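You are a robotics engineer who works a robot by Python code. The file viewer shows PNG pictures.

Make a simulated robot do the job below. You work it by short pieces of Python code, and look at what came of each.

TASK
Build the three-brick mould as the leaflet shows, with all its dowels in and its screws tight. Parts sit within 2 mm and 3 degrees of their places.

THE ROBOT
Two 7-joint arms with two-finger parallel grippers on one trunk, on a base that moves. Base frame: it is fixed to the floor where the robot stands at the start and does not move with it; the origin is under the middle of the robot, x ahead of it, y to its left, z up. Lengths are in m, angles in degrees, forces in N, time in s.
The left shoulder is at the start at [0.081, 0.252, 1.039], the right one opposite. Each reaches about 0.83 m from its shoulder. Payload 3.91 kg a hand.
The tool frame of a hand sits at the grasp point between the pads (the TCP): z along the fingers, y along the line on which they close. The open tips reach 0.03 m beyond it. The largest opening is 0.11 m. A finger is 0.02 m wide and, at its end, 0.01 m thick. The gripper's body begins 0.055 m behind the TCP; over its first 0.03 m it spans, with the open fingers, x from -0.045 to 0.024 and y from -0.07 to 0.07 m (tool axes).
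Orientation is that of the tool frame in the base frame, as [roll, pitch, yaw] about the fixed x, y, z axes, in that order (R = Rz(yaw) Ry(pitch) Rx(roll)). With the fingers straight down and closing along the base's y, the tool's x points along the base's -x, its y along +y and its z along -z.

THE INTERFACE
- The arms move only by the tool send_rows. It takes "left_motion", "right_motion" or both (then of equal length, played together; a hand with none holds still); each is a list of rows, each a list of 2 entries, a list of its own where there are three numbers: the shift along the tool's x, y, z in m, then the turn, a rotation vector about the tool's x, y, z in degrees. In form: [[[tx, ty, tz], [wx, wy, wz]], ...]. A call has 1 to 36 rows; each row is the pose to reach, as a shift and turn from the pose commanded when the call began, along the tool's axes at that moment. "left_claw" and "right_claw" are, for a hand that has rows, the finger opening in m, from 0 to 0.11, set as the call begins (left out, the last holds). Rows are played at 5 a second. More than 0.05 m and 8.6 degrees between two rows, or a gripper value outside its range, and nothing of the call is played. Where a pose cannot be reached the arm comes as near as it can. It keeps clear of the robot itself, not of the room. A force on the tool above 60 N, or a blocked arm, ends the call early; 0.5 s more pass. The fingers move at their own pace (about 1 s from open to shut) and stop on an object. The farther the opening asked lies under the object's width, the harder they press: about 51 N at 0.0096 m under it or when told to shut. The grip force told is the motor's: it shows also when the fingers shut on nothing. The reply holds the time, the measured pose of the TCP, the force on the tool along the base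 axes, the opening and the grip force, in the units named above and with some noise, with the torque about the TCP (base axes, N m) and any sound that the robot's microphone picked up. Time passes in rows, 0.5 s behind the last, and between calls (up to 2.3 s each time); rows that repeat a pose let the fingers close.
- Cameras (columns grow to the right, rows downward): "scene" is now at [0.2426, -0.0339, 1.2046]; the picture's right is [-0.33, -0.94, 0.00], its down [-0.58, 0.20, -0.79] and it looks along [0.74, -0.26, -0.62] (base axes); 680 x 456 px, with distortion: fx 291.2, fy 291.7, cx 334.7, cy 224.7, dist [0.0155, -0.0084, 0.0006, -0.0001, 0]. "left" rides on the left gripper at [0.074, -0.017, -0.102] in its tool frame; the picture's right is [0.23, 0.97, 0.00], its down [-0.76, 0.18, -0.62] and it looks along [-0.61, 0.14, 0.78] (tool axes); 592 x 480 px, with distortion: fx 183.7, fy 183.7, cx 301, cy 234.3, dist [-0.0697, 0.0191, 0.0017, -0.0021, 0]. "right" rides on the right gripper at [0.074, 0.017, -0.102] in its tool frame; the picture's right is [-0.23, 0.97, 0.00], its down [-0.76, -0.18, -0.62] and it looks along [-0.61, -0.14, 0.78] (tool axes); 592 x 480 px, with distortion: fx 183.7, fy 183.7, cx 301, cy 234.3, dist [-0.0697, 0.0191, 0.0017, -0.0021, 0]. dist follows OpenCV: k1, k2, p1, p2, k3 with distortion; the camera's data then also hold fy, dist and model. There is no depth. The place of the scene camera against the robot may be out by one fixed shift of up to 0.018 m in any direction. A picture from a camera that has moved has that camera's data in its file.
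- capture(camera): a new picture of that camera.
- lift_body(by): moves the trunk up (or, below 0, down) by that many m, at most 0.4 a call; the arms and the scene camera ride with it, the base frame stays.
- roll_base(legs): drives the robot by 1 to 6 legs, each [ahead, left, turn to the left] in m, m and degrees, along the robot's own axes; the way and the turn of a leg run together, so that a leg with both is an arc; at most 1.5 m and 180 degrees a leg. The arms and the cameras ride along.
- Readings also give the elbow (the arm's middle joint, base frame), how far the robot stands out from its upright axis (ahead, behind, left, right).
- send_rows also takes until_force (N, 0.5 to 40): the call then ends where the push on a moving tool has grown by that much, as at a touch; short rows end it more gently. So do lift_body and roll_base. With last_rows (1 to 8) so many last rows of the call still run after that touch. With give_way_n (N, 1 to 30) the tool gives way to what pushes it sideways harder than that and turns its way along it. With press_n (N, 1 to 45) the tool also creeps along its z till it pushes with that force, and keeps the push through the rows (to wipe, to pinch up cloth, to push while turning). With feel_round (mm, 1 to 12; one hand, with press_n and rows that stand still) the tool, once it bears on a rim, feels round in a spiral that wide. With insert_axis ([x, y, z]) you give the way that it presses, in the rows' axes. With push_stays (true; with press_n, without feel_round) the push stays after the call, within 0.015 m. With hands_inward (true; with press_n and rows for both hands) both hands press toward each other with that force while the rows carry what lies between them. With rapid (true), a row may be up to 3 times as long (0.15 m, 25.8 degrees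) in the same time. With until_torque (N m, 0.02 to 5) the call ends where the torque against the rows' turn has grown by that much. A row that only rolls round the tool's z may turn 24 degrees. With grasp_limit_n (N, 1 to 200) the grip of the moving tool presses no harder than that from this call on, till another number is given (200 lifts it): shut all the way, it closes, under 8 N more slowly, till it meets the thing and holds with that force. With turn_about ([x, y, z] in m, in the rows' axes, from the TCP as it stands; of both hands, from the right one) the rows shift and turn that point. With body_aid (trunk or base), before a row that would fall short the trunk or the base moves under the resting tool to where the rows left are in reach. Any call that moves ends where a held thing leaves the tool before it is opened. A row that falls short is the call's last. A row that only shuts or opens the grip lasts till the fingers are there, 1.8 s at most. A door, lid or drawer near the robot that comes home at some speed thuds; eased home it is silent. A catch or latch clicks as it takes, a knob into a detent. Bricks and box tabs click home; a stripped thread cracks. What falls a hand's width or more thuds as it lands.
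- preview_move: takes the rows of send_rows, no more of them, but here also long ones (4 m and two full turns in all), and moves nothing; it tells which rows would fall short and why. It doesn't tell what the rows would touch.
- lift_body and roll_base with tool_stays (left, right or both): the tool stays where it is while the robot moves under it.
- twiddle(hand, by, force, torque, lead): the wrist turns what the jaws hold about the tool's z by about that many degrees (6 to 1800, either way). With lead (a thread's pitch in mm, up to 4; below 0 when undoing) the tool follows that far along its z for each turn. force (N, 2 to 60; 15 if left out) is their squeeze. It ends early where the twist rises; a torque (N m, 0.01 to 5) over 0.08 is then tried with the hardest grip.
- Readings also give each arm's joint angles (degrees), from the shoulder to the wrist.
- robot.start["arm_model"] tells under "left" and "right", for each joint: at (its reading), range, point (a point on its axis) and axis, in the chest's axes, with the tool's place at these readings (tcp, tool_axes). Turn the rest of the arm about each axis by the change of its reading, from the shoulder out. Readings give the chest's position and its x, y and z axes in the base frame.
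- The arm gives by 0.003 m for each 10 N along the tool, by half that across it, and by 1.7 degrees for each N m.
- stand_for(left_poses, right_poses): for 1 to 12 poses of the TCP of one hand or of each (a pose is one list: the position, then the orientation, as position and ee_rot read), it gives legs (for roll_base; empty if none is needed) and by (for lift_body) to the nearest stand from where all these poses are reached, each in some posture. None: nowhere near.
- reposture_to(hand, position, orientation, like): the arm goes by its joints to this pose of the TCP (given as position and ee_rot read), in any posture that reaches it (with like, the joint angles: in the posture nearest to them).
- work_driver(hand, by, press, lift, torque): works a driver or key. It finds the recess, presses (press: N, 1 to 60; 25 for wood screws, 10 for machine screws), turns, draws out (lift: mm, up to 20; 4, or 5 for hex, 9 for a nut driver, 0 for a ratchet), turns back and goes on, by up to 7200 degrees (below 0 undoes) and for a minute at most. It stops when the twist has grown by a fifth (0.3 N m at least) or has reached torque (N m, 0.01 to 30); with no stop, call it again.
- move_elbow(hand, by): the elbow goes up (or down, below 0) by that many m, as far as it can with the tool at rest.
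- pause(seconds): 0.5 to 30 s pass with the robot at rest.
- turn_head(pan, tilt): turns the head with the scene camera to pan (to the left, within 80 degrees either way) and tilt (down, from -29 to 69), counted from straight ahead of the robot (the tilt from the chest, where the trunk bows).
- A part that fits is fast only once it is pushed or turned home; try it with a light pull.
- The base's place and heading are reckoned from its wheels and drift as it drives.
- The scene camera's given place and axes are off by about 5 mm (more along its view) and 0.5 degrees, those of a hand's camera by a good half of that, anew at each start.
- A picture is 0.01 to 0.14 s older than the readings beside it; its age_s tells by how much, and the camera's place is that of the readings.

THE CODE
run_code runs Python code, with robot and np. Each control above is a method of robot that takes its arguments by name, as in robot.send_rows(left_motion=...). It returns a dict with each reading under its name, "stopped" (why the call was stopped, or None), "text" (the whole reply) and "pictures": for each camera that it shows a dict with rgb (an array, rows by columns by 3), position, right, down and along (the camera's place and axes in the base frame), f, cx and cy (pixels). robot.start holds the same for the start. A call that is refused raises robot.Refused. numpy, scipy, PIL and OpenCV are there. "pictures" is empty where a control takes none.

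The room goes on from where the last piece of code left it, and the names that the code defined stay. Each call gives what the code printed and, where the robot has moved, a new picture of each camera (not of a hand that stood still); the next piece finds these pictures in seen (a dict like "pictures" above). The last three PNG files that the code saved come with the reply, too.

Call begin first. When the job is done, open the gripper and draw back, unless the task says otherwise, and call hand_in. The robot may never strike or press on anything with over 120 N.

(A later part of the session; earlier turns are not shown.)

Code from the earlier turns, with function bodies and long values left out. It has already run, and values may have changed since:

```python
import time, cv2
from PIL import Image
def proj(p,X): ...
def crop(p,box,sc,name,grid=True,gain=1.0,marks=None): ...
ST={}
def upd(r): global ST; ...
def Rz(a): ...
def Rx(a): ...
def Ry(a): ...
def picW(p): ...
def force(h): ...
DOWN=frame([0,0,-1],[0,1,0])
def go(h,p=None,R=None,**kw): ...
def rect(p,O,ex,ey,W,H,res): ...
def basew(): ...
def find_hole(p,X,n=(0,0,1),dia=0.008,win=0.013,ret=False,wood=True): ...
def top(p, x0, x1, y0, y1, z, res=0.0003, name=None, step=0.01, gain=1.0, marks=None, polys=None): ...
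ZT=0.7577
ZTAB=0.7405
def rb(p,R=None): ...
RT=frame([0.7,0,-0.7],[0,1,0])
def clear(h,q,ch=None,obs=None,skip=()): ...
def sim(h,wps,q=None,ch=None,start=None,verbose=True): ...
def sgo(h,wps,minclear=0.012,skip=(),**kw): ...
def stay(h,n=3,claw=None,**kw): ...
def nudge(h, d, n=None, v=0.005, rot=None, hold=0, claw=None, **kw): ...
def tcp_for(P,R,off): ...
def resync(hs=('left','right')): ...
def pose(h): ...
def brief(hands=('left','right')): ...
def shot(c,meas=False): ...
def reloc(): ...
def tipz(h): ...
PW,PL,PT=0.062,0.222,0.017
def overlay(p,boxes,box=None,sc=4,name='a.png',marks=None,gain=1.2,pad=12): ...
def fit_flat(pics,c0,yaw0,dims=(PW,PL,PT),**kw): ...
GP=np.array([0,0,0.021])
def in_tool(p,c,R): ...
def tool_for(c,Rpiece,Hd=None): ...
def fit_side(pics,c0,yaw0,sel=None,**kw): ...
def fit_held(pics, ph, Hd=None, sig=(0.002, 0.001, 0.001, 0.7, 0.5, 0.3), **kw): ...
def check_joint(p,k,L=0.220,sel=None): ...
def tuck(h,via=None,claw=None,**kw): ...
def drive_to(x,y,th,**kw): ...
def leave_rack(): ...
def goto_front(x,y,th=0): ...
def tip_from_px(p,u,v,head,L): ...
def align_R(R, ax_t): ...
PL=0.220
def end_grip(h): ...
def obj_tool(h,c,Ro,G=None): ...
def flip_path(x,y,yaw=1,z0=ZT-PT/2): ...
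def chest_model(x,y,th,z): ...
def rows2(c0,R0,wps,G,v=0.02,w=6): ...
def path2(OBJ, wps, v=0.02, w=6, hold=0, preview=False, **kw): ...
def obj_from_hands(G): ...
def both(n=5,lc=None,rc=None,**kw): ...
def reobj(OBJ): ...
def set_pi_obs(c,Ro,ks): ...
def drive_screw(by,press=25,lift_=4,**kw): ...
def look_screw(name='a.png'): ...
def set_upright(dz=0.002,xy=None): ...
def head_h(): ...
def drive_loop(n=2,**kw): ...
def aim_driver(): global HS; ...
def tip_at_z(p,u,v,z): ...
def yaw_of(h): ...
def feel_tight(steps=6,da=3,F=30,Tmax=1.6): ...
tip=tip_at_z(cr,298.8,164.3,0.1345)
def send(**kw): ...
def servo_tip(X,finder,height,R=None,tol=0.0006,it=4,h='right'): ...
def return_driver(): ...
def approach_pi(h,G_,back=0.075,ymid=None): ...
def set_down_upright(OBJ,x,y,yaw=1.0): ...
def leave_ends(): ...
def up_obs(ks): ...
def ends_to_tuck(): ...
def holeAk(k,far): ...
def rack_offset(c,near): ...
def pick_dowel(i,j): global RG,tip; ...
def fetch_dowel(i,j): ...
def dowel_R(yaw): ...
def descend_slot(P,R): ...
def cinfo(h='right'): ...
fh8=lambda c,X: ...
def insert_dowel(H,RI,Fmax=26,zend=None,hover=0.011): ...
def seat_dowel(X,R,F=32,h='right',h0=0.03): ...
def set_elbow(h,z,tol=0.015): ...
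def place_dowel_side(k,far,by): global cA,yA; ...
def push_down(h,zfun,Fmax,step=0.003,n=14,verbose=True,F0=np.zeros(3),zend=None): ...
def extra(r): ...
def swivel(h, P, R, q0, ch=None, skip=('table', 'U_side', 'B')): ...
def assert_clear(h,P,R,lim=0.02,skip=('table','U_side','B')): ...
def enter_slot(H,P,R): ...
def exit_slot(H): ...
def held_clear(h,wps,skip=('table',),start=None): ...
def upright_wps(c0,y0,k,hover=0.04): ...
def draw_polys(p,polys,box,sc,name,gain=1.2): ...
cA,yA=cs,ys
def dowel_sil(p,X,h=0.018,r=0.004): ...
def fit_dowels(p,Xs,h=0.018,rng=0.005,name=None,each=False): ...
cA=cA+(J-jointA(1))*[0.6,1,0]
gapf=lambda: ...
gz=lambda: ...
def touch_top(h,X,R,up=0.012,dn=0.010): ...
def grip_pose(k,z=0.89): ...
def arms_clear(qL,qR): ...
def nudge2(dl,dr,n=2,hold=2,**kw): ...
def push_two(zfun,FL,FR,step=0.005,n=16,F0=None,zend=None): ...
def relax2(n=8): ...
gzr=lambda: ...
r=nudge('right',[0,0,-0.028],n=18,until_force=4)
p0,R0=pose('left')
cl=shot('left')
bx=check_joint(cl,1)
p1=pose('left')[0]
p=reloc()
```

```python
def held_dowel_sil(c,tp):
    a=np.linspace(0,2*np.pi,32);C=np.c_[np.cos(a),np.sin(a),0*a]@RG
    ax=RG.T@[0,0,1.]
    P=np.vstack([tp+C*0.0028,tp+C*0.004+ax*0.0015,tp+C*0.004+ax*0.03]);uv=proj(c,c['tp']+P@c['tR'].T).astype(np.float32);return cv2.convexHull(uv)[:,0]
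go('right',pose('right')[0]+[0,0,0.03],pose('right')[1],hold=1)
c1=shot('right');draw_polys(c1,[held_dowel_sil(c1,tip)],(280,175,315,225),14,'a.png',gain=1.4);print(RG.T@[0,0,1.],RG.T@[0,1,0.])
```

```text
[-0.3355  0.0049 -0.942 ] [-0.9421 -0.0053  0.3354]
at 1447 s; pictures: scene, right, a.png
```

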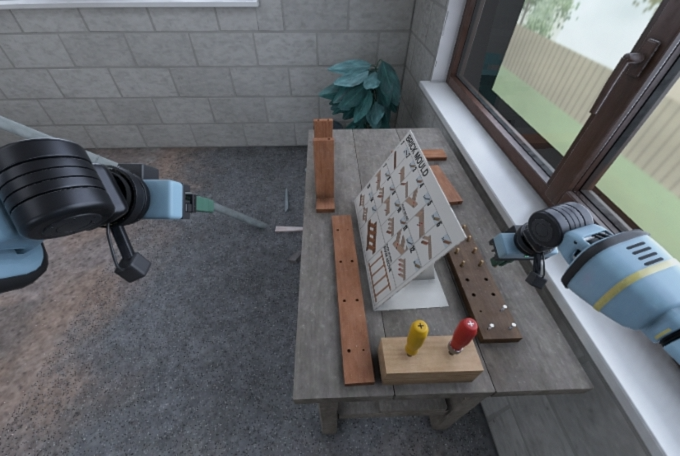

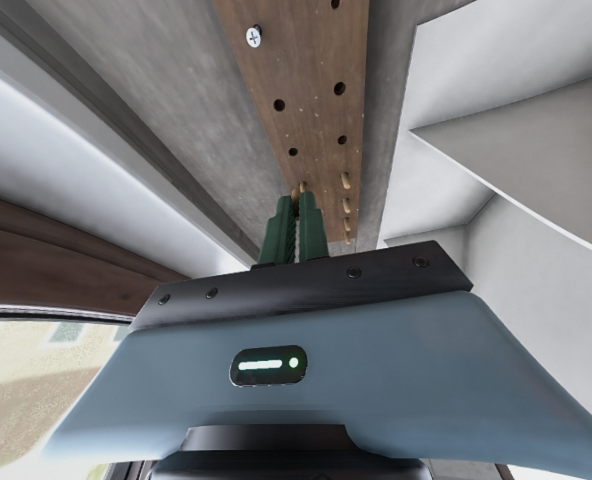

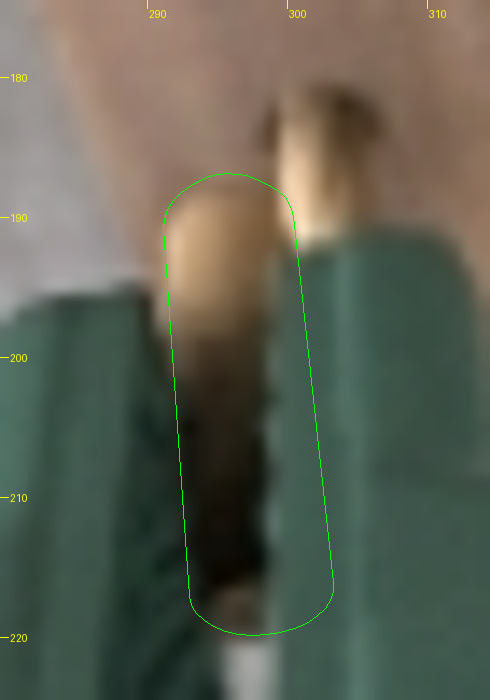

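```python
tip=tip+RG.T@[0,0.0007,0]
leave_rack();goto_front(0.25,0.40)
H=holeAk(2,True);RI=dowel_R(-30);print(H)
cinfo()
```

```text
reloc shift [22.5 -5.7] rot -1.55 inl 14 / 15 med 0.28
at [ 0.267   0.4007 -0.8472]
[0.6318 0.3961 0.7577]
clear (0.136, 'U_0', 'cam') [ 0.46 -0.1   1.11] [ 59.  51. -34. 129.  42. -95.  50.]
at 1466 s; pictures: scene, right, left
```

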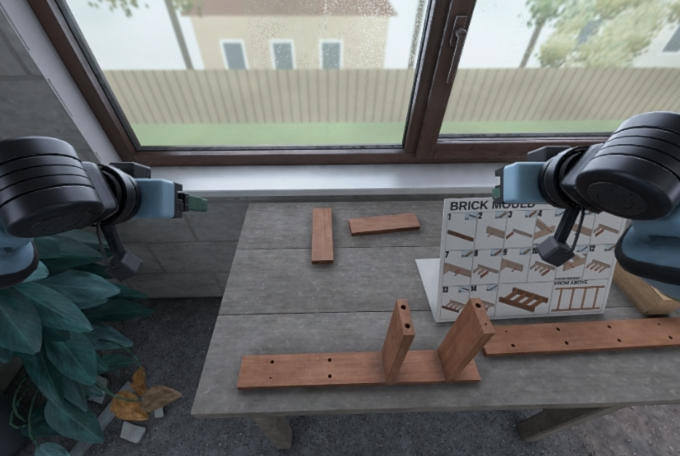

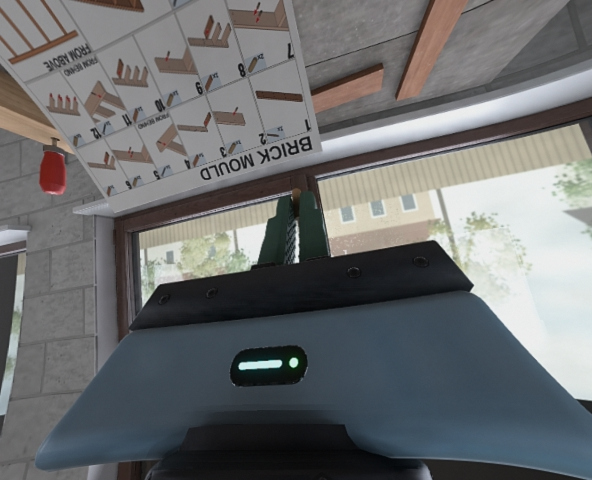

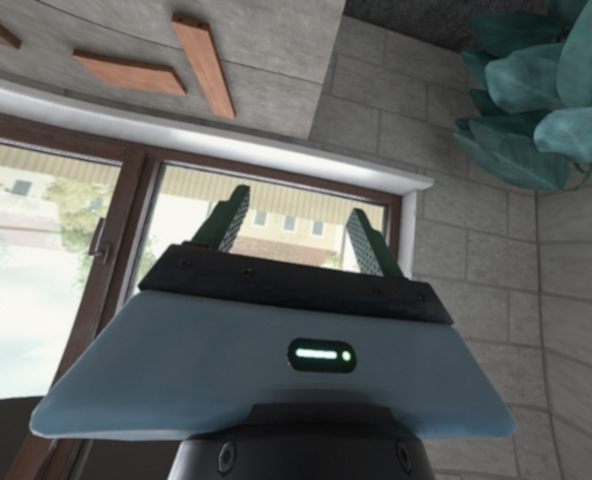

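```python
sgo('right',[(rb([0.47,-0.22,1.11]),Ry(-78)@DOWN)]);cinfo();set_elbow('right',0.94);cinfo()
sgo('right',[([H[0]+0.06,H[1]+0.01,1.10],Ry(-78)@DOWN)],minclear=0.02);cinfo();set_elbow('right',0.93);cinfo()
P=tcp_for(H+[0,0,0.03],RI,tip)
w1=[([H[0]+0.04,H[1]+0.01,0.92],Ry(-75)@DOWN)];w2=[([H[0],H[1]+0.01,0.87],Ry(-55)@DOWN),(P,RI)]
q,_,_=sim('right',w1);q,_,_=sim('right',w2,q=q,start=w1[0]);print(clear('right',q,skip=('table','U_side','B')))
```

```text
clear (0.048, 'U_0', 'cam') [ 0.42 -0.08  1.04] [ 41.  47. -44. 138.  -9. -75.  62.]
clear (0.048, 'U_0', 'cam') [0.37 0.03 0.95] [ 23.  22. -19. 138.  -9. -70.  31.]
clear (0.091, 'U_1', 'fore') [0.39 0.21 0.93] [ 27.  -6. -53. 124. -47. -80.  37.]
clear (0.091, 'U_1', 'fore') [0.39 0.21 0.93] [ 27.  -6. -53. 124. -47. -80.  37.]
sim right err 0.0000 margin 19 clear (0.046, 'U_1', 'body') q [ 16.   3. -57. 107. -59. -64.  63.]
sim right err 0.0000 margin 4 clear (0.046, 'U_1', 'body') q [ 13. -19. -35.  97. -33. -99.  56.]
(0.056, 'U_1', 'body')
at 1471 s; pictures: scene, right
```

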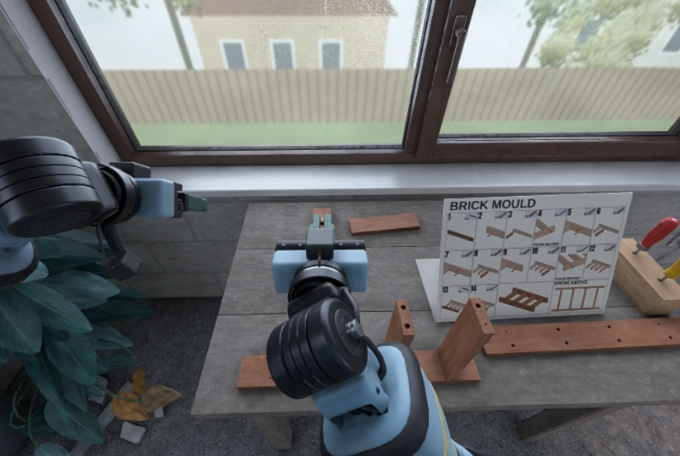

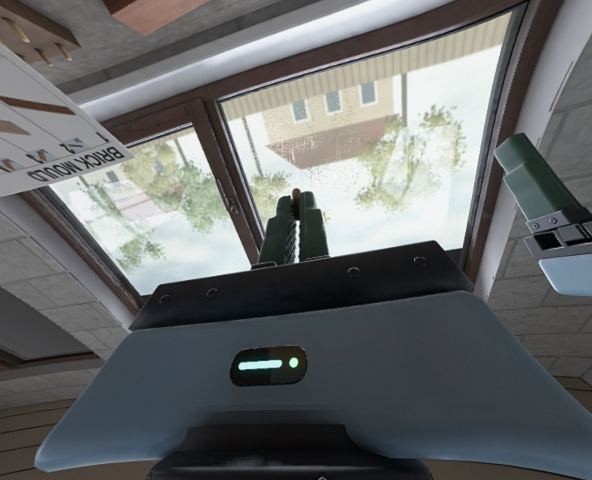

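```python
sgo('right',w1,minclear=0.02);set_elbow('right',0.915,0.01);cinfo()
sgo('right',w2,hold=1,minclear=0.02);cinfo();set_elbow('right',0.925,0.01);cinfo()
assert_clear('right',P-[0,0,0.045],RI)
cr=shot('right');f=find_hole(cr,H,dia=0.008,win=0.014);print(f)
crop(cr,(240,120,360,230),6,'a.png',marks=proj(cr,[H,holeAk(2,False)]))
```

```text
clear (0.044, 'U_1', 'body') [0.32 0.15 0.91] [ 15.   4. -57. 107. -58. -65.  63.]
clear (0.054, 'U_1', 'fore') [0.38 0.21 0.93] [  25.   -6.  -49.   98.  -14. -106.   74.]
clear (0.054, 'U_1', 'fore') [0.38 0.21 0.93] [  25.   -6.  -49.   98.  -14. -106.   74.]
{'uv': array([294.3275, 165.7547]), 'P': array([0.6303, 0.3979, 0.7577]), 'd': np.float64(0.008051916394120999), 'dist': np.float64(0.1853927244085645), 'ca': np.float64(0.7900050555942979), 'im': None}
at 1475 s; pictures: scene, right, a.png
```

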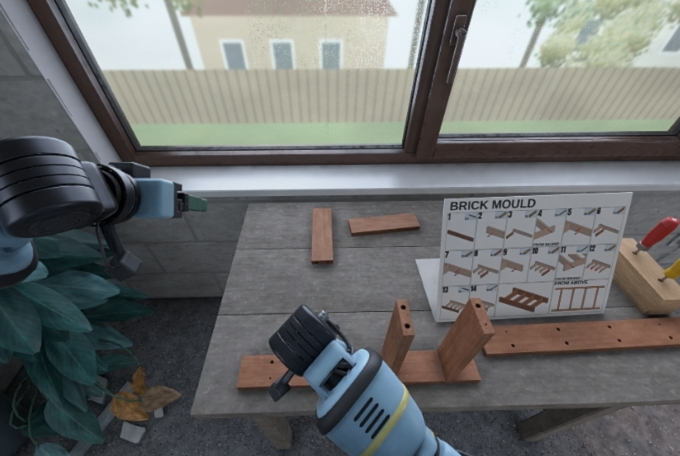

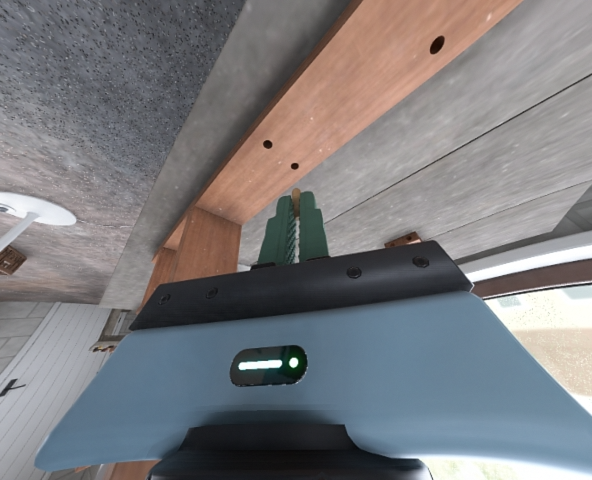

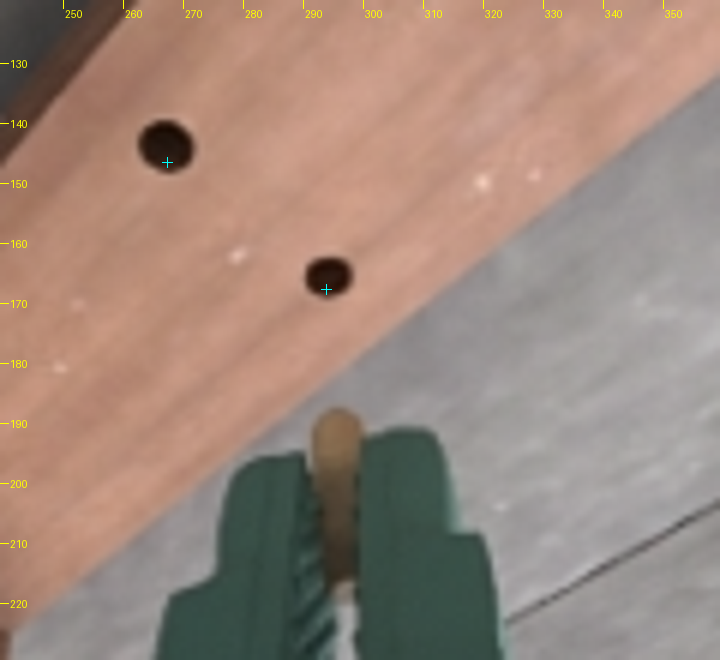

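```python
cA=cA+(f['P']-H)*0.7
X=insert_dowel(f['P'],RI);cinfo();seat_dowel(X,RI)
stay('right',3,claw=0.04);cr=shot('right');crop(cr,(255,140,335,220),5,'b.png',marks=proj(cr,[X,X+[0,0,0.019]]));cinfo()
```

```text
servo [[-0.5, 1.2], [-0.1, -0.2]]
first stop -3.3
-3.8@9N -8.9@9N -10.2@14N -11.7@19N -12.1@23N -12.1@26N lat [-3. -4.]
clear (0.053, 'U_1', 'fore') [0.37 0.19 0.93] [  24.   -5.  -50.   96.  -13. -103.   76.]
touch 22.0
21.6@12N 19.8@20N 19.4@29N 19.5@28N 19.5@33N lat [-2. -3.]
clear (0.057, 'U_1', 'fore') [0.37 0.21 0.93] [  25.   -6.  -50.   98.  -13. -106.   74.]
at 1504 s; pictures: scene, right, b.png
```

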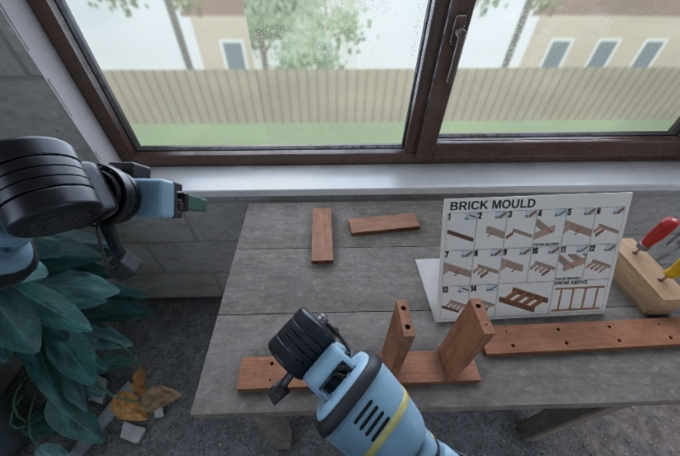

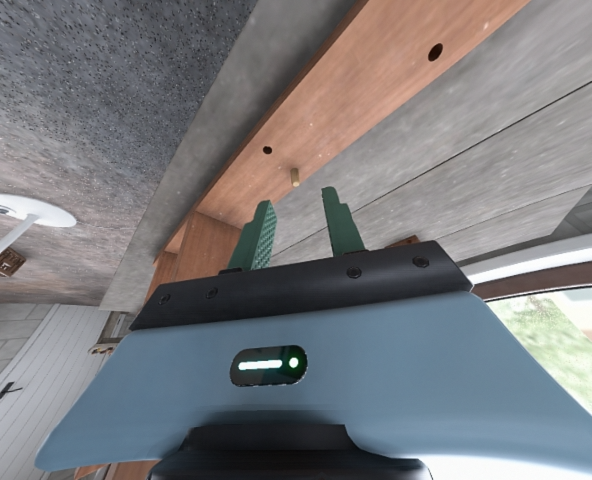

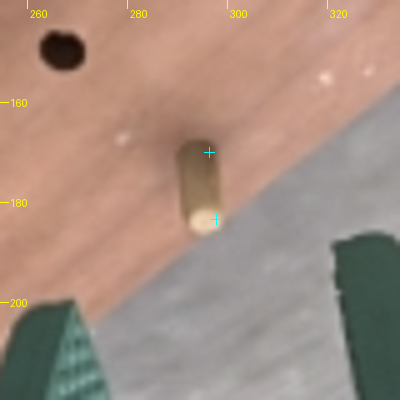

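```python
sgo('right',[([H[0],H[1]+0.01,0.87],Ry(-55)@DOWN),([H[0]+0.04,H[1]+0.01,0.92],Ry(-75)@DOWN)],minclear=0.015);cinfo()
sgo('right',[([H[0]+0.06,H[1]+0.01,1.10],Ry(-78)@DOWN)],minclear=0.015);cinfo()
sgo('right',[([H[0]+0.08,H[1]-0.1,1.15],Ry(-78)@DOWN),(rb([0.47,-0.24,1.15]),Ry(-70)@DOWN)],minclear=0.015);cinfo();tuck('right',claw=0.03);cinfo()
```

```text
clear (0.049, 'U_1', 'body') [0.41 0.11 0.94] [ 33.  11. -75. 106. -49. -81.  77.]
clear (0.05, 'U_0', 'up') [0.47 0.15 0.97] [ 45.   4. -65. 123. -38. -95.  53.]
clear (0.098, 'U_0', 'cam') [ 0.43 -0.06  1.03] [ 41.  40. -26. 140.   9. -86.  46.]
clear (0.116, 'U_0', 'cam') [ 0.46 -0.05  1.05] [  48.   39.  -24.  132.   32. -102.   42.]
at 1512 s; pictures: scene, right
```

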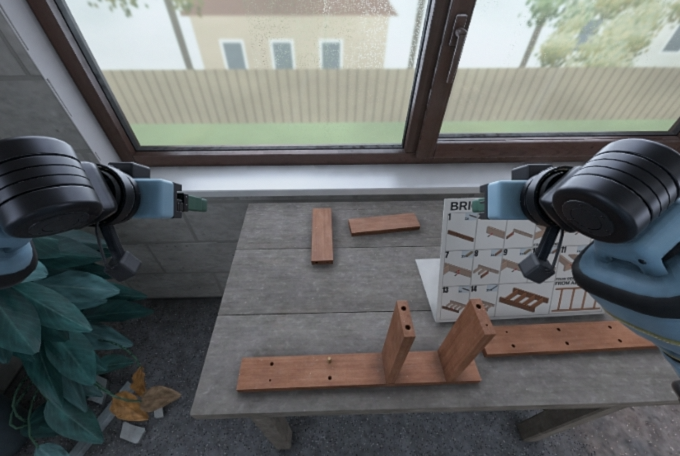

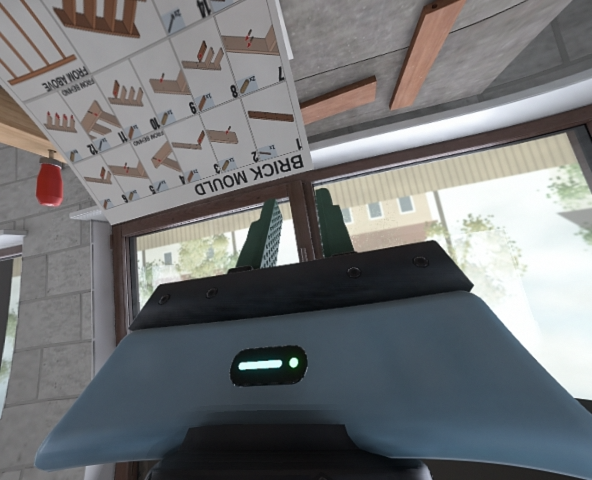

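```python
def exit_slot(H):
    sgo('right',[([H[0],H[1]+0.01,0.87],Ry(-55)@DOWN),([H[0]+0.04,H[1]+0.01,0.92],Ry(-75)@DOWN)],minclear=0.015);set_elbow('right',0.915,0.01);cinfo()
    sgo('right',[([H[0]+0.06,H[1]+0.01,1.10],Ry(-78)@DOWN)],minclear=0.015);cinfo()
    sgo('right',[([0.71,H[1]-0.1,1.15],Ry(-78)@DOWN),(rb([0.47,-0.24,1.15]),Ry(-70)@DOWN)],minclear=0.015);tuck('right',claw=0.03);set_elbow('right',1.1)
def enter_slot(H,P,R):
    sgo('right',[(rb([0.47,-0.22,1.14]),Ry(-78)@DOWN)]);set_elbow('right',0.95)
    sgo('right',[([0.70,H[1]-0.1,1.14],Ry(-78)@DOWN),([H[0]+0.06,H[1]+0.01,1.10],Ry(-78)@DOWN)],minclear=0.02);set_elbow('right',0.93);cinfo()
    sgo('right',[([H[0]+0.04,H[1]+0.01,0.92],Ry(-75)@DOWN)],minclear=0.02);set_elbow('right',0.915,0.01)
    sgo('right',[([H[0],H[1]+0.01,0.87],Ry(-55)@DOWN),(P,R)],hold=1,minclear=0.02);set_elbow('right',0.925,0.01);cinfo()
    assert_clear('right',P-[0,0,0.045],R)
set_elbow('right',1.1)
fetch_dowel(2,0)
c1=shot('right');draw_polys(c1,[held_dowel_sil(c1,tip)],(280,175,315,225),14,'b.png',gain=1.4)
```

```text
reloc shift [-1.6  4.2] rot 0.62 inl 26 / 26 med 0.20
reloc shift [-1.5  0.4] rot 0.26 inl 27 / 27 med 0.24
at [ 0.6329 -0.721  87.8379]
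rack off [[-0.2, 0.8], [-0.3, 0.6], [-0.0, 1.0], [0.1, 1.0]]
rack off [[-0.7, 1.0], [-0.5, 1.0]]
gap 0.0063 F [ 0.1 -0.3  1.2] tip [ 0.0072 -0.001   0.0443]
at 1539 s; pictures: scene, right, left, a.png, b.png
```

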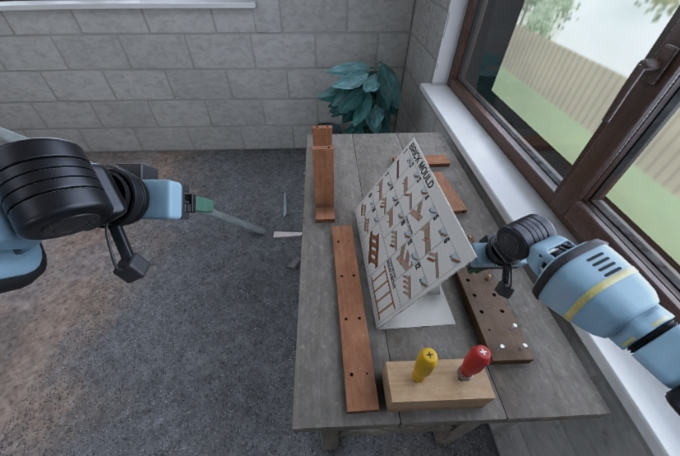

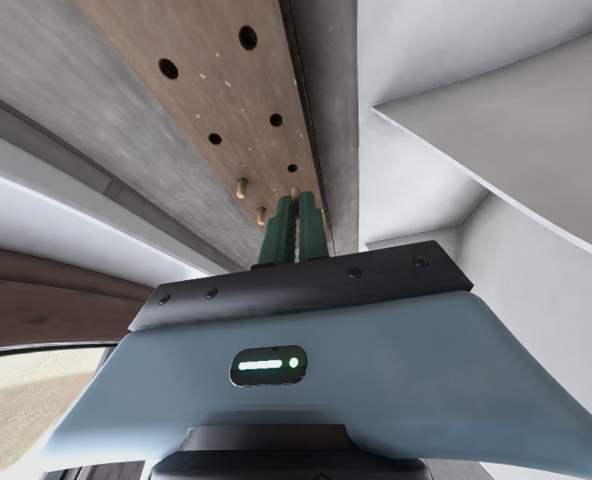

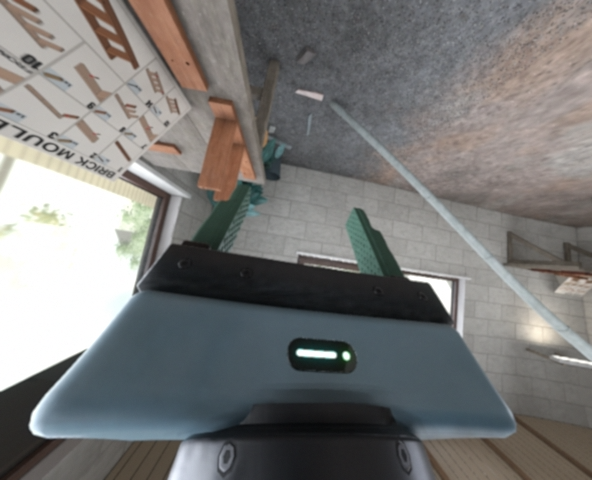

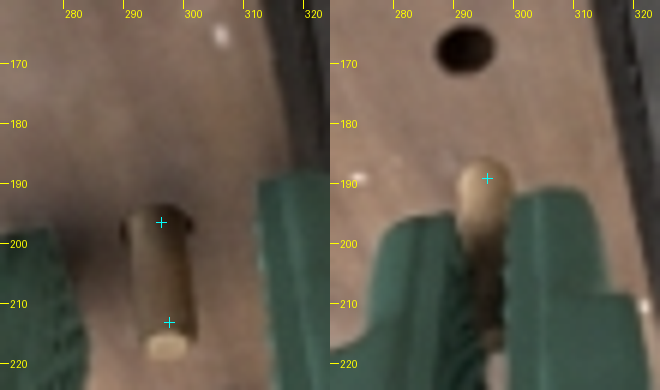

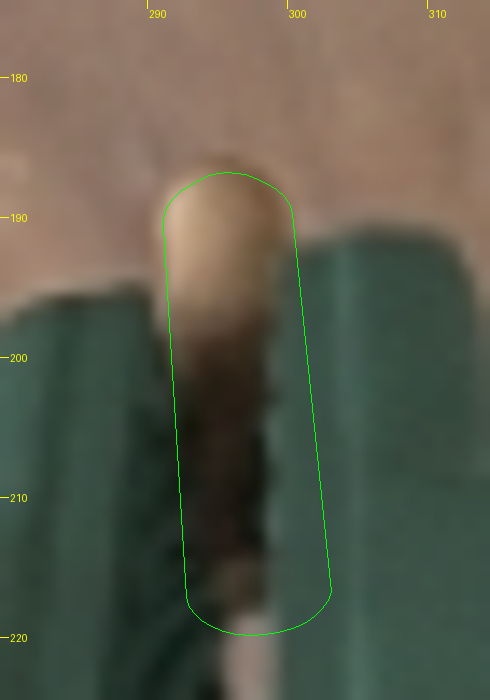

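```python
tip=tip+RG.T@[0,-0.001,0]
place_dowel_side(2,False,0.40)
```

```text
reloc shift [15.4 -5.5] rot -1.50 inl 14 / 15 med 0.25
at [ 0.2705  0.4043 -1.3602]
clear (0.105, 'U_1', 'fore') [0.39 0.2  0.93] [ 27.  -4. -59. 128. -50. -86.  39.]
clear (0.063, 'U_1', 'body') [0.36 0.2  0.92] [  22.   -4.  -53.  103.  -14. -109.   77.]
hole off [-3.1  0.4  0. ]
servo [[1.0, -0.7], [0.0, 0.3]]
first stop -4.1
-4.9@6N -8.4@9N -11.2@10N -11.6@10N -12.4@28N lat [-1. -5.]
  (resync right 4.9 mm)
touch 26.3
25.7@10N 21.5@14N 19.3@20N 17.7@28N 16.7@29N 17.6@26N 17.4@35N lat [-2.  3.]
clear (0.047, 'U_1', 'body') [0.35 0.12 0.92] [ 23.  11. -70. 112. -56. -77.  71.]
  (resync right 4.1 mm)
clear (0.09, 'U_1', 'fore') [0.42 0.17 0.94] [ 33.   0. -63. 129. -47. -92.  44.]
at 1607 s; pictures: scene, right, left, b.png
```

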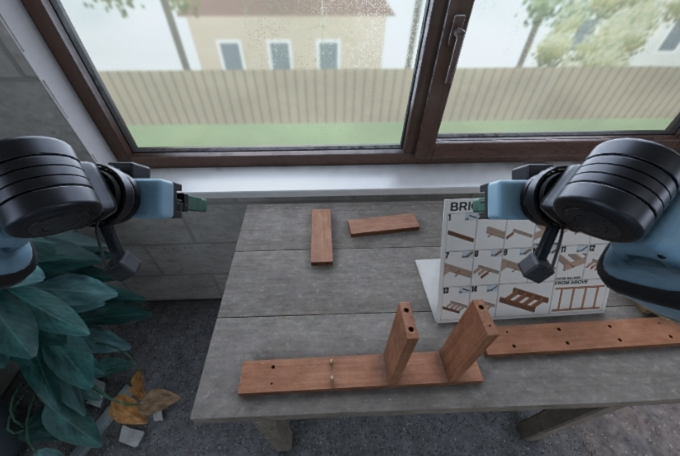

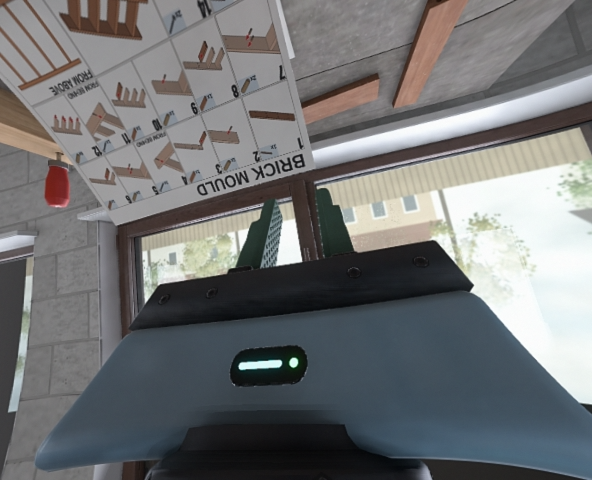

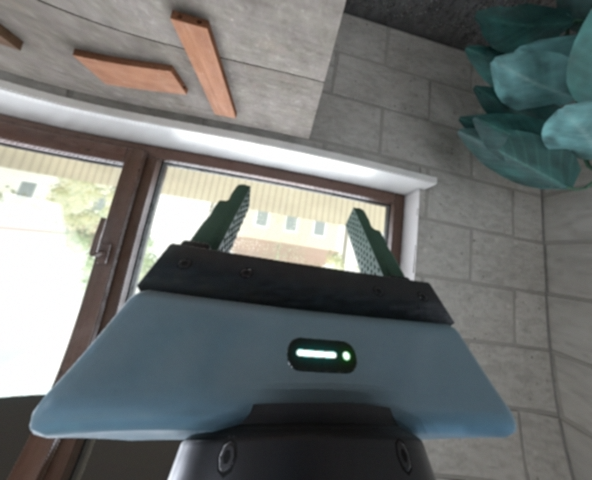

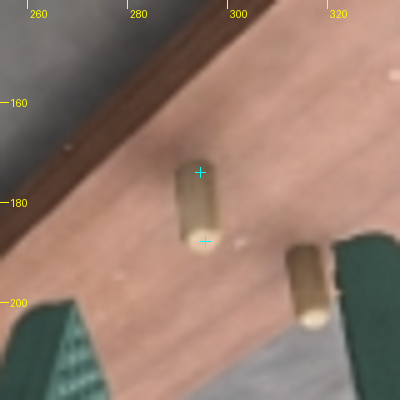

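```python
p=reloc();cDb,yDb=fit_flat([p],[1.01,0.42],91);print(cDb,yDb)
cE2,yE2=fit_flat([p],[1.05,0.222],7);print(cE2,yE2)
overlay(p,[(cDb,Rz(yDb),(PW,PL,PT)),(cE2,Rz(yE2),(PW,PL,PT))],name='a.png',sc=6)
r=upd(robot.turn_head(pan=0,tilt=69));q=robot.capture(camera='scene')['pictures']['scene'];qw=picW(q)
top(qw,0.1,0.9,-0.1,0.9,0.0,res=0.0012,name='b.png',step=0.1,gain=1.8)
r=upd(robot.turn_head(pan=0,tilt=45));resync()
print({k:v for k,v in ST.items() if 'out' in k or 'stand' in k})
```

```text
reloc shift [-0.2  0. ] rot -0.02 inl 12 / 13 med 0.37
edge fit [ 1.0117  0.4216 91.3301] n 163 med 0.18
[1.0117 0.4216 0.7492] 91.33009117721546
edge fit [1.0516 0.2235 7.3958] n 222 med 0.11
[1.0516 0.2235 0.7492] 7.395767453505024
{'stands out': [0.501, 0.28, 0.592, 0.571]}
at 1610 s; pictures: scene, a.png, b.png
```

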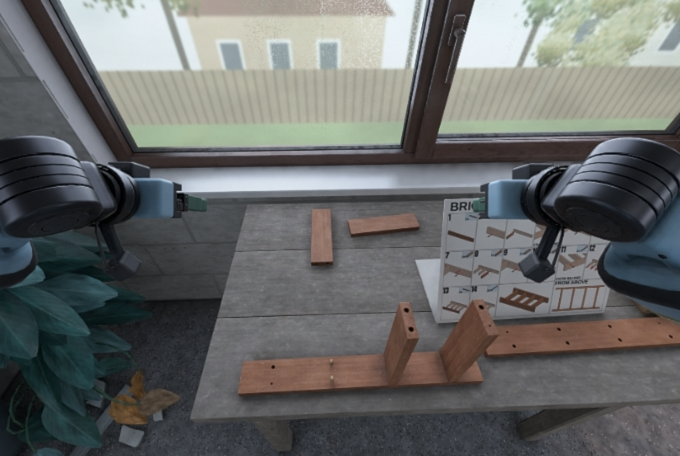

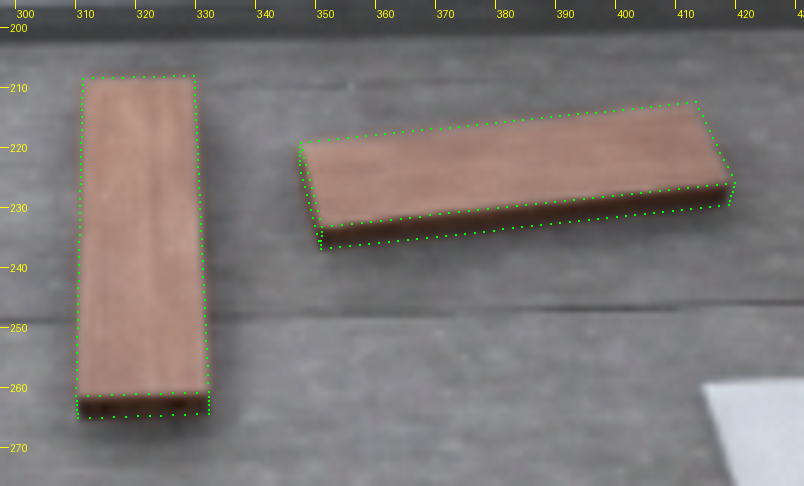

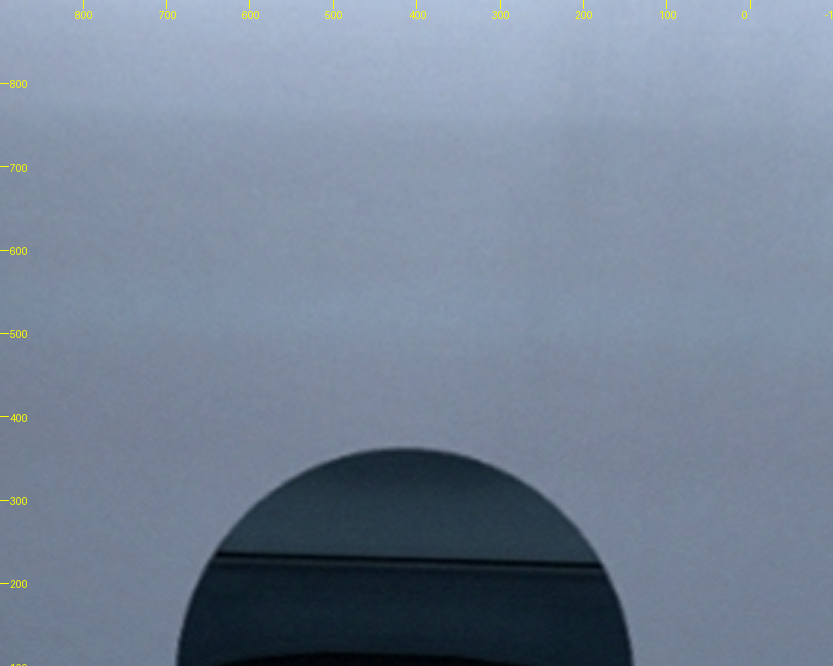

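```python
sgo('left',[([0.58,0.72,1.0],Rz(-90)@Ry(5)@DOWN)],hold=1)
cl=shot('left')
top(cl,-0.1,0.8,0.0,1.0,0.02,res=0.0012,name='b.png',step=0.1,gain=1.3,marks=[[basew()[0],basew()[1]]])
```

```text
at 1613 s; pictures: scene, left, b.png
```

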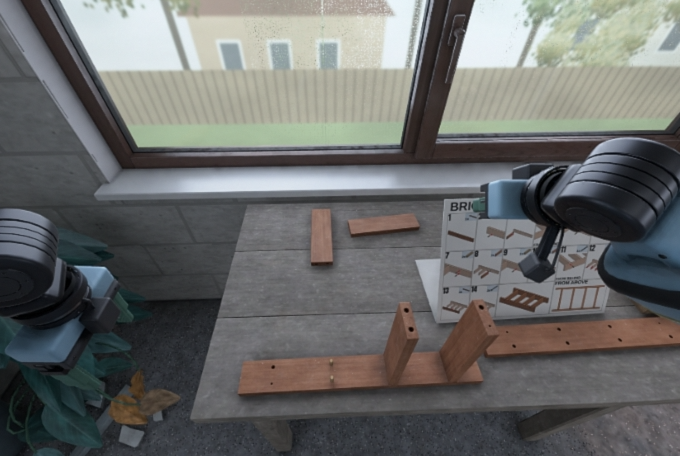

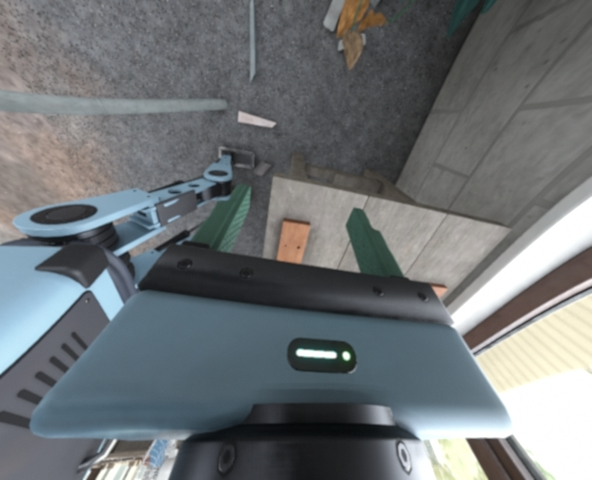

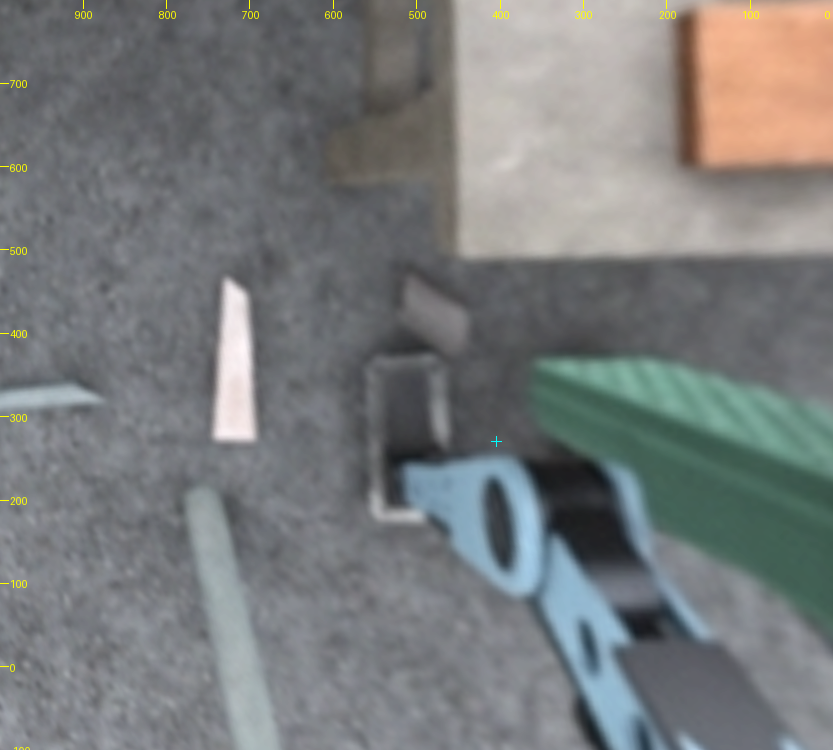

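```python
tuck('left',claw=0.085)
cD,yD=cDb,yDb
Rp=Rz(90+yD)@Ry(40)@DOWN;pg=tcp_for([cD[0],cD[1],ZTAB+0.0155],Rp,GP);print(pg)
q0=np.array(ST['left_joint angles'],float)
for bx,by in((0.31,0.27),(0.34,0.27),(0.37,0.26),(0.40,0.26)):
    ch=chest_model(bx,by,0,1.25);st=(np.array([bx+0.47,by+0.26,1.11]),RT)
    w=[(pg+[0,0,0.07],Rp),(pg,Rp)];print(bx,by)
    q,_,_=sim('left',w,q=q0,ch=ch,start=st)
    ww=upright_wps(cD,yD,2);q,_,_=sim('left',ww,q=q,ch=ch,start=w[-1])
print(held_clear('left',ww,start=w[-1]))
```

```text
[0.9982 0.4213 0.7721]
0.31 0.27
sim left err 0.0047 margin 10 clear (0.055, 'table', 'body') q [  72.   -4. -108.   12.   66.  -23. -134.]
sim left err 0.0001 margin 18 clear (0.082, 'table', 'body') q [  76.   66. -102.  125.  102.  -27.  -54.]
0.34 0.27
sim left err 0.0001 margin 14 clear (0.054, 'table', 'body') q [  76.    8. -113.   40.   43.  -30. -104.]
sim left err 0.0000 margin 13 clear (0.082, 'table', 'body') q [  72.   68. -101.  130.   94.  -26.  -48.]
0.37 0.26
sim left err 0.0000 margin 14 clear (0.054, 'table', 'body') q [  77.   15. -113.   55.   33.  -36.  -93.]
sim left err 0.0001 margin 9 clear (0.082, 'table', 'body') q [  72.   73. -104.  134.   90.  -24.  -48.]
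0.4 0.26
sim left err 0.0000 margin 14 clear (0.054, 'table', 'body') q [  77.   19. -113.   65.   27.  -41.  -87.]
sim left err 0.0001 margin 4 clear (0.082, 'table', 'body') q [  69.   75. -106.  138.   82.  -23.  -42.]
(0.04, 'U_side', array([0.61, 0.42, 0.92]))
at 1616 s; pictures: scene, left
```

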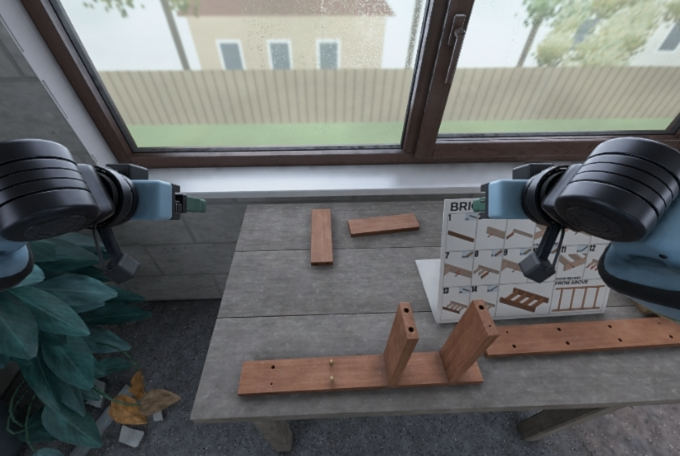

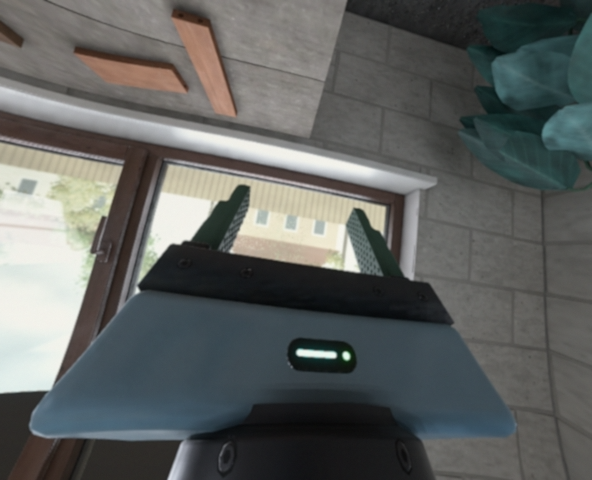

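```python
ch=chest_model(0.345,0.265,0,1.25);print(clear('right',ST['right_joint angles'],ch),clear('left',ST['left_joint angles'],ch))
drive_to(0.26,0.265,0);p=goto_front(0.345,0.265)
cD,yD=fit_flat([p],cD,yD);cs,ys=fit_side([p],cA,yA,srch=(3,2,1.5));print(cA,yA)
Rp=Rz(90+yD)@Ry(40)@DOWN;pg=tcp_for([cD[0],cD[1],ZTAB+0.0155],Rp,GP)
sgo('left',[(pg+[-0.02,0,0.16],Rp),(pg+[0,0,0.06],Rp)],hold=1,claw=0.085)
cl=shot('left');c_,y_=fit_flat([cl],cD,yD);overlay(cl,[(c_,Rz(y_),(PW,PL,PT))],name='a.png');brief('left')
```

```text
(0.168, 'U_0', 'cam') (0.246, 'U_1', 'cam')
reloc shift [ 0.3 -1.4] rot 0.05 inl 17 / 17 med 0.05
at [0.3451 0.2629 0.3695]
edge fit [ 1.0115  0.4223 92.1384] n 222 med 0.37
edge fit [  0.6141   0.3318 181.8587] n 371 med 0.35
[0.6136 0.3354 0.7577] 180.9230451722953
edge fit [ 1.0106  0.4202 91.6239] n 89 med 0.15
L [0.9981 0.4246 0.8314] d [ 0.   1.6 -0.4] z [ 0.642  0.023 -0.766] y [ 0.037 -0.999  0.001] F [-0.4 -0.   0.3] T [-0.03  0.02  0.01] gap 0.0848 gf 0.1 J [  82   18 -105   59   38  -42 -103]
at 1627 s; pictures: scene, right, left, a.png
```

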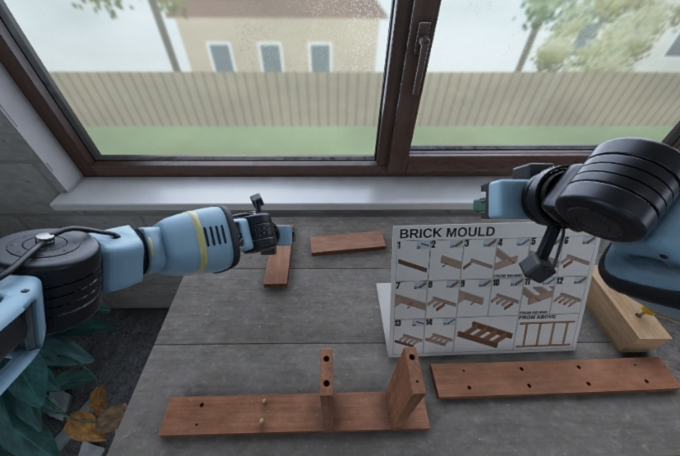

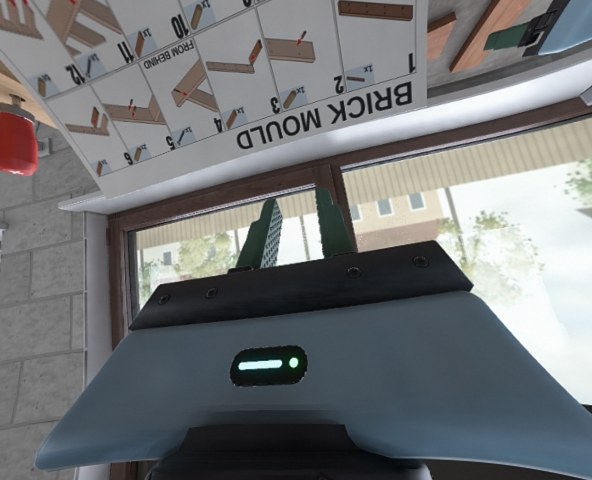

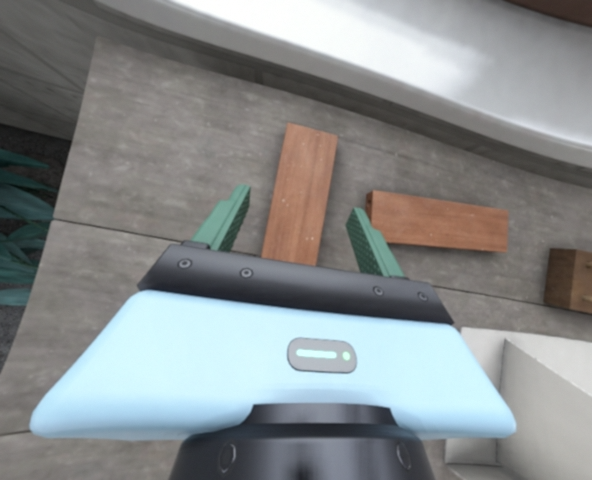

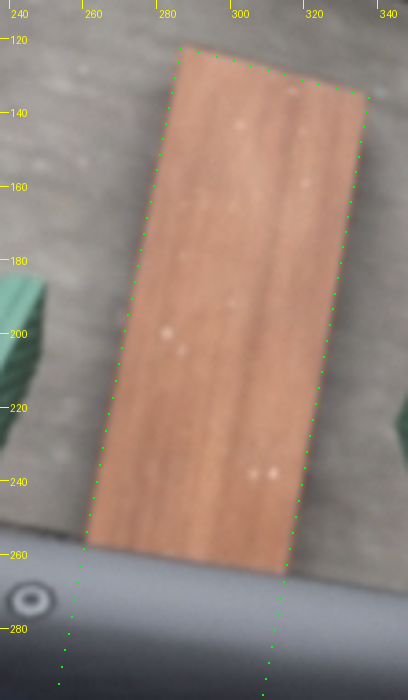

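```python
cD,yD=c_,y_;Rp=Rz(90+yD)@Ry(40)@DOWN;pg=tcp_for([cD[0],cD[1],ZTAB+0.0155],Rp,GP)
go('left',pg+[0,0,0.025],Rp,v=0.015,hold=1)
cl=shot('left');c_,y_=fit_flat([cl],cD,yD,srch=(4,2.5,1.5))
def endface(p,c,yaw,s=1,name='b.png',gain=2.0):
    R=Rz(yaw);a=R@[-s,0,0];b=np.array([0,0,-1.]);O=np.array(c)+R@[0,s*PL/2,0]-0.04*a-0.016*b
    im=rect(p,O,a,b,0.08,0.032,0.0001);Image.fromarray(np.clip(im*gain,0,255).astype(np.uint8)).save(name);print('picture right =',np.round(a,2))
ce,ye=fit_flat([cl],cE2,yE2);endface(cl,ce,ye,1)
pg=tcp_for([c_[0],c_[1],ZTAB+0.0155],Rp,GP)
r=go('left',pg,Rp,v=0.005,until_force=5,hold=1);print(r['stopped'])
r=stay('left',6,claw=0.04);brief('left')
c4=shot('left');c_,y_=fit_flat([c4],c_,y_,srch=(4,2.5,1.5));HELD=in_tool(c4,c_,Rz(y_));print(HELD)
```

```text
edge fit [ 1.0101  0.4211 91.7043] n 87 med 0.38
edge fit [1.0529 0.2236 7.6367] n 204 med 0.19
picture right = [-0.99 -0.13  0.  ]
None
L [0.998 0.421 0.772] d [ 1.4  0.3 -0.1] z [ 0.641  0.021 -0.767] y [ 0.027 -1.    -0.004] F [-0.1 -0.7 -1.3] T [ 0.02 -0.1  -0.01] gap 0.0614 gf 51.1 J [  75   11 -106   44   37  -34 -105]
edge fit [ 1.0096  0.4211 91.5644] n 67 med 0.28
(array([-0.0047,  0.0001,  0.0259]), array([[-0.0026, -0.7672,  0.6414],
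       [-1.    ,  0.    , -0.004 ],
       [ 0.0031, -0.6415, -0.7672]]))
at 1632 s; pictures: scene, left, b.png
```

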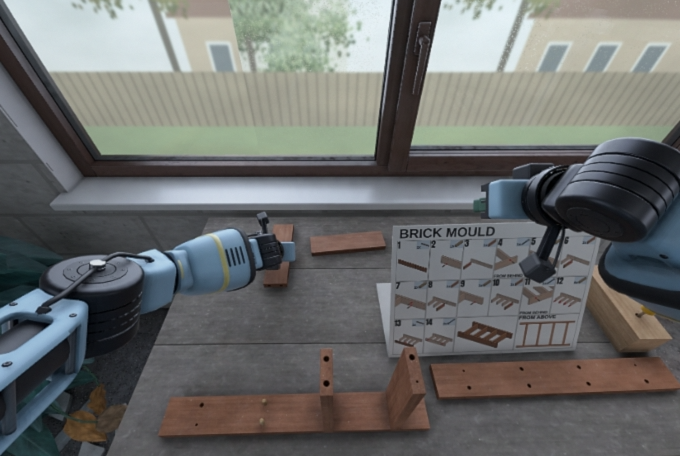

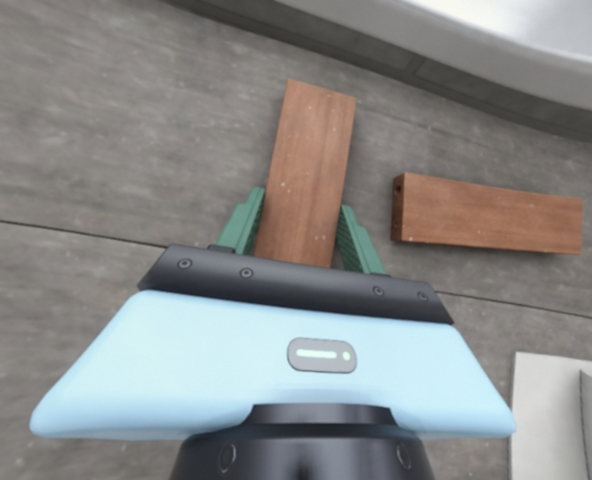

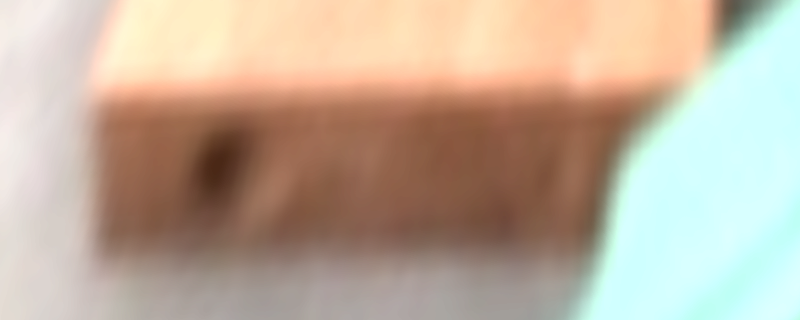

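```python
cA=np.array([0.6145,0.3338,ZT]);yA=181.4;up_obs([0,1])
r=go('left',pose('left')[0]+[0,0,0.02],pose('left')[1],v=0.006,hold=1)
wps=upright_wps([0.96,0.43],y_,2);wps[1]=tool_for([0.80,0.47,0.93],Rz((y_+yA)/2)@Rx(45));print(held_clear('left',wps))
r=sgo('left',wps,v=0.02,w=5,hold=2,minclear=0.015,skip=('table',));print(r['stopped']);brief('left')
cl=shot('left')
cs,ys=fit_side([cl],cA,yA,srch=(6,4,2.5));ch_,Rh_=fit_held([cl],cl,srch=(4,2.5,1.5))
D=fit_dowels(cl,[holeAk(2,0),holeAk(2,1)],name='a.png',each=True);print(D,'bottom',ch_+Rh_@[0,-PL/2,0],np.round(Rh_,3))
```

```text
(0.04, 'U_side', array([0.61, 0.42, 0.92]))
None
L [0.6127 0.4171 0.919 ] d [ 0.2 -1.  -0.9] z [ 0.013 -0.767 -0.641] y [ 1.     0.017 -0.001] F [-0.1  0.7 -1.7] T [ 0.03  0.   -0.03] gap 0.0614 gf 51.7 J [ 65  69 -92 130  90 -29 -46]
edge fit [  0.6133   0.3338 181.5612] n 71 med 0.22
edge fit [ 0.0003 -0.0016 -0.0008  0.1103 -0.0114  0.0051] n 70 med 0.08
dowel off [([-1.2, -1.3], 0.069), ([-0.8, -1.8], 0.057)]
[array([0.5958, 0.3941, 0.7577]), array([0.6282, 0.3944, 0.7577])] bottom [0.6126 0.3941 0.7952] [[-1.     0.001 -0.021]
 [-0.021  0.002  1.   ]
 [ 0.001  1.    -0.002]]
at 1641 s; pictures: scene, left, a.png
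```

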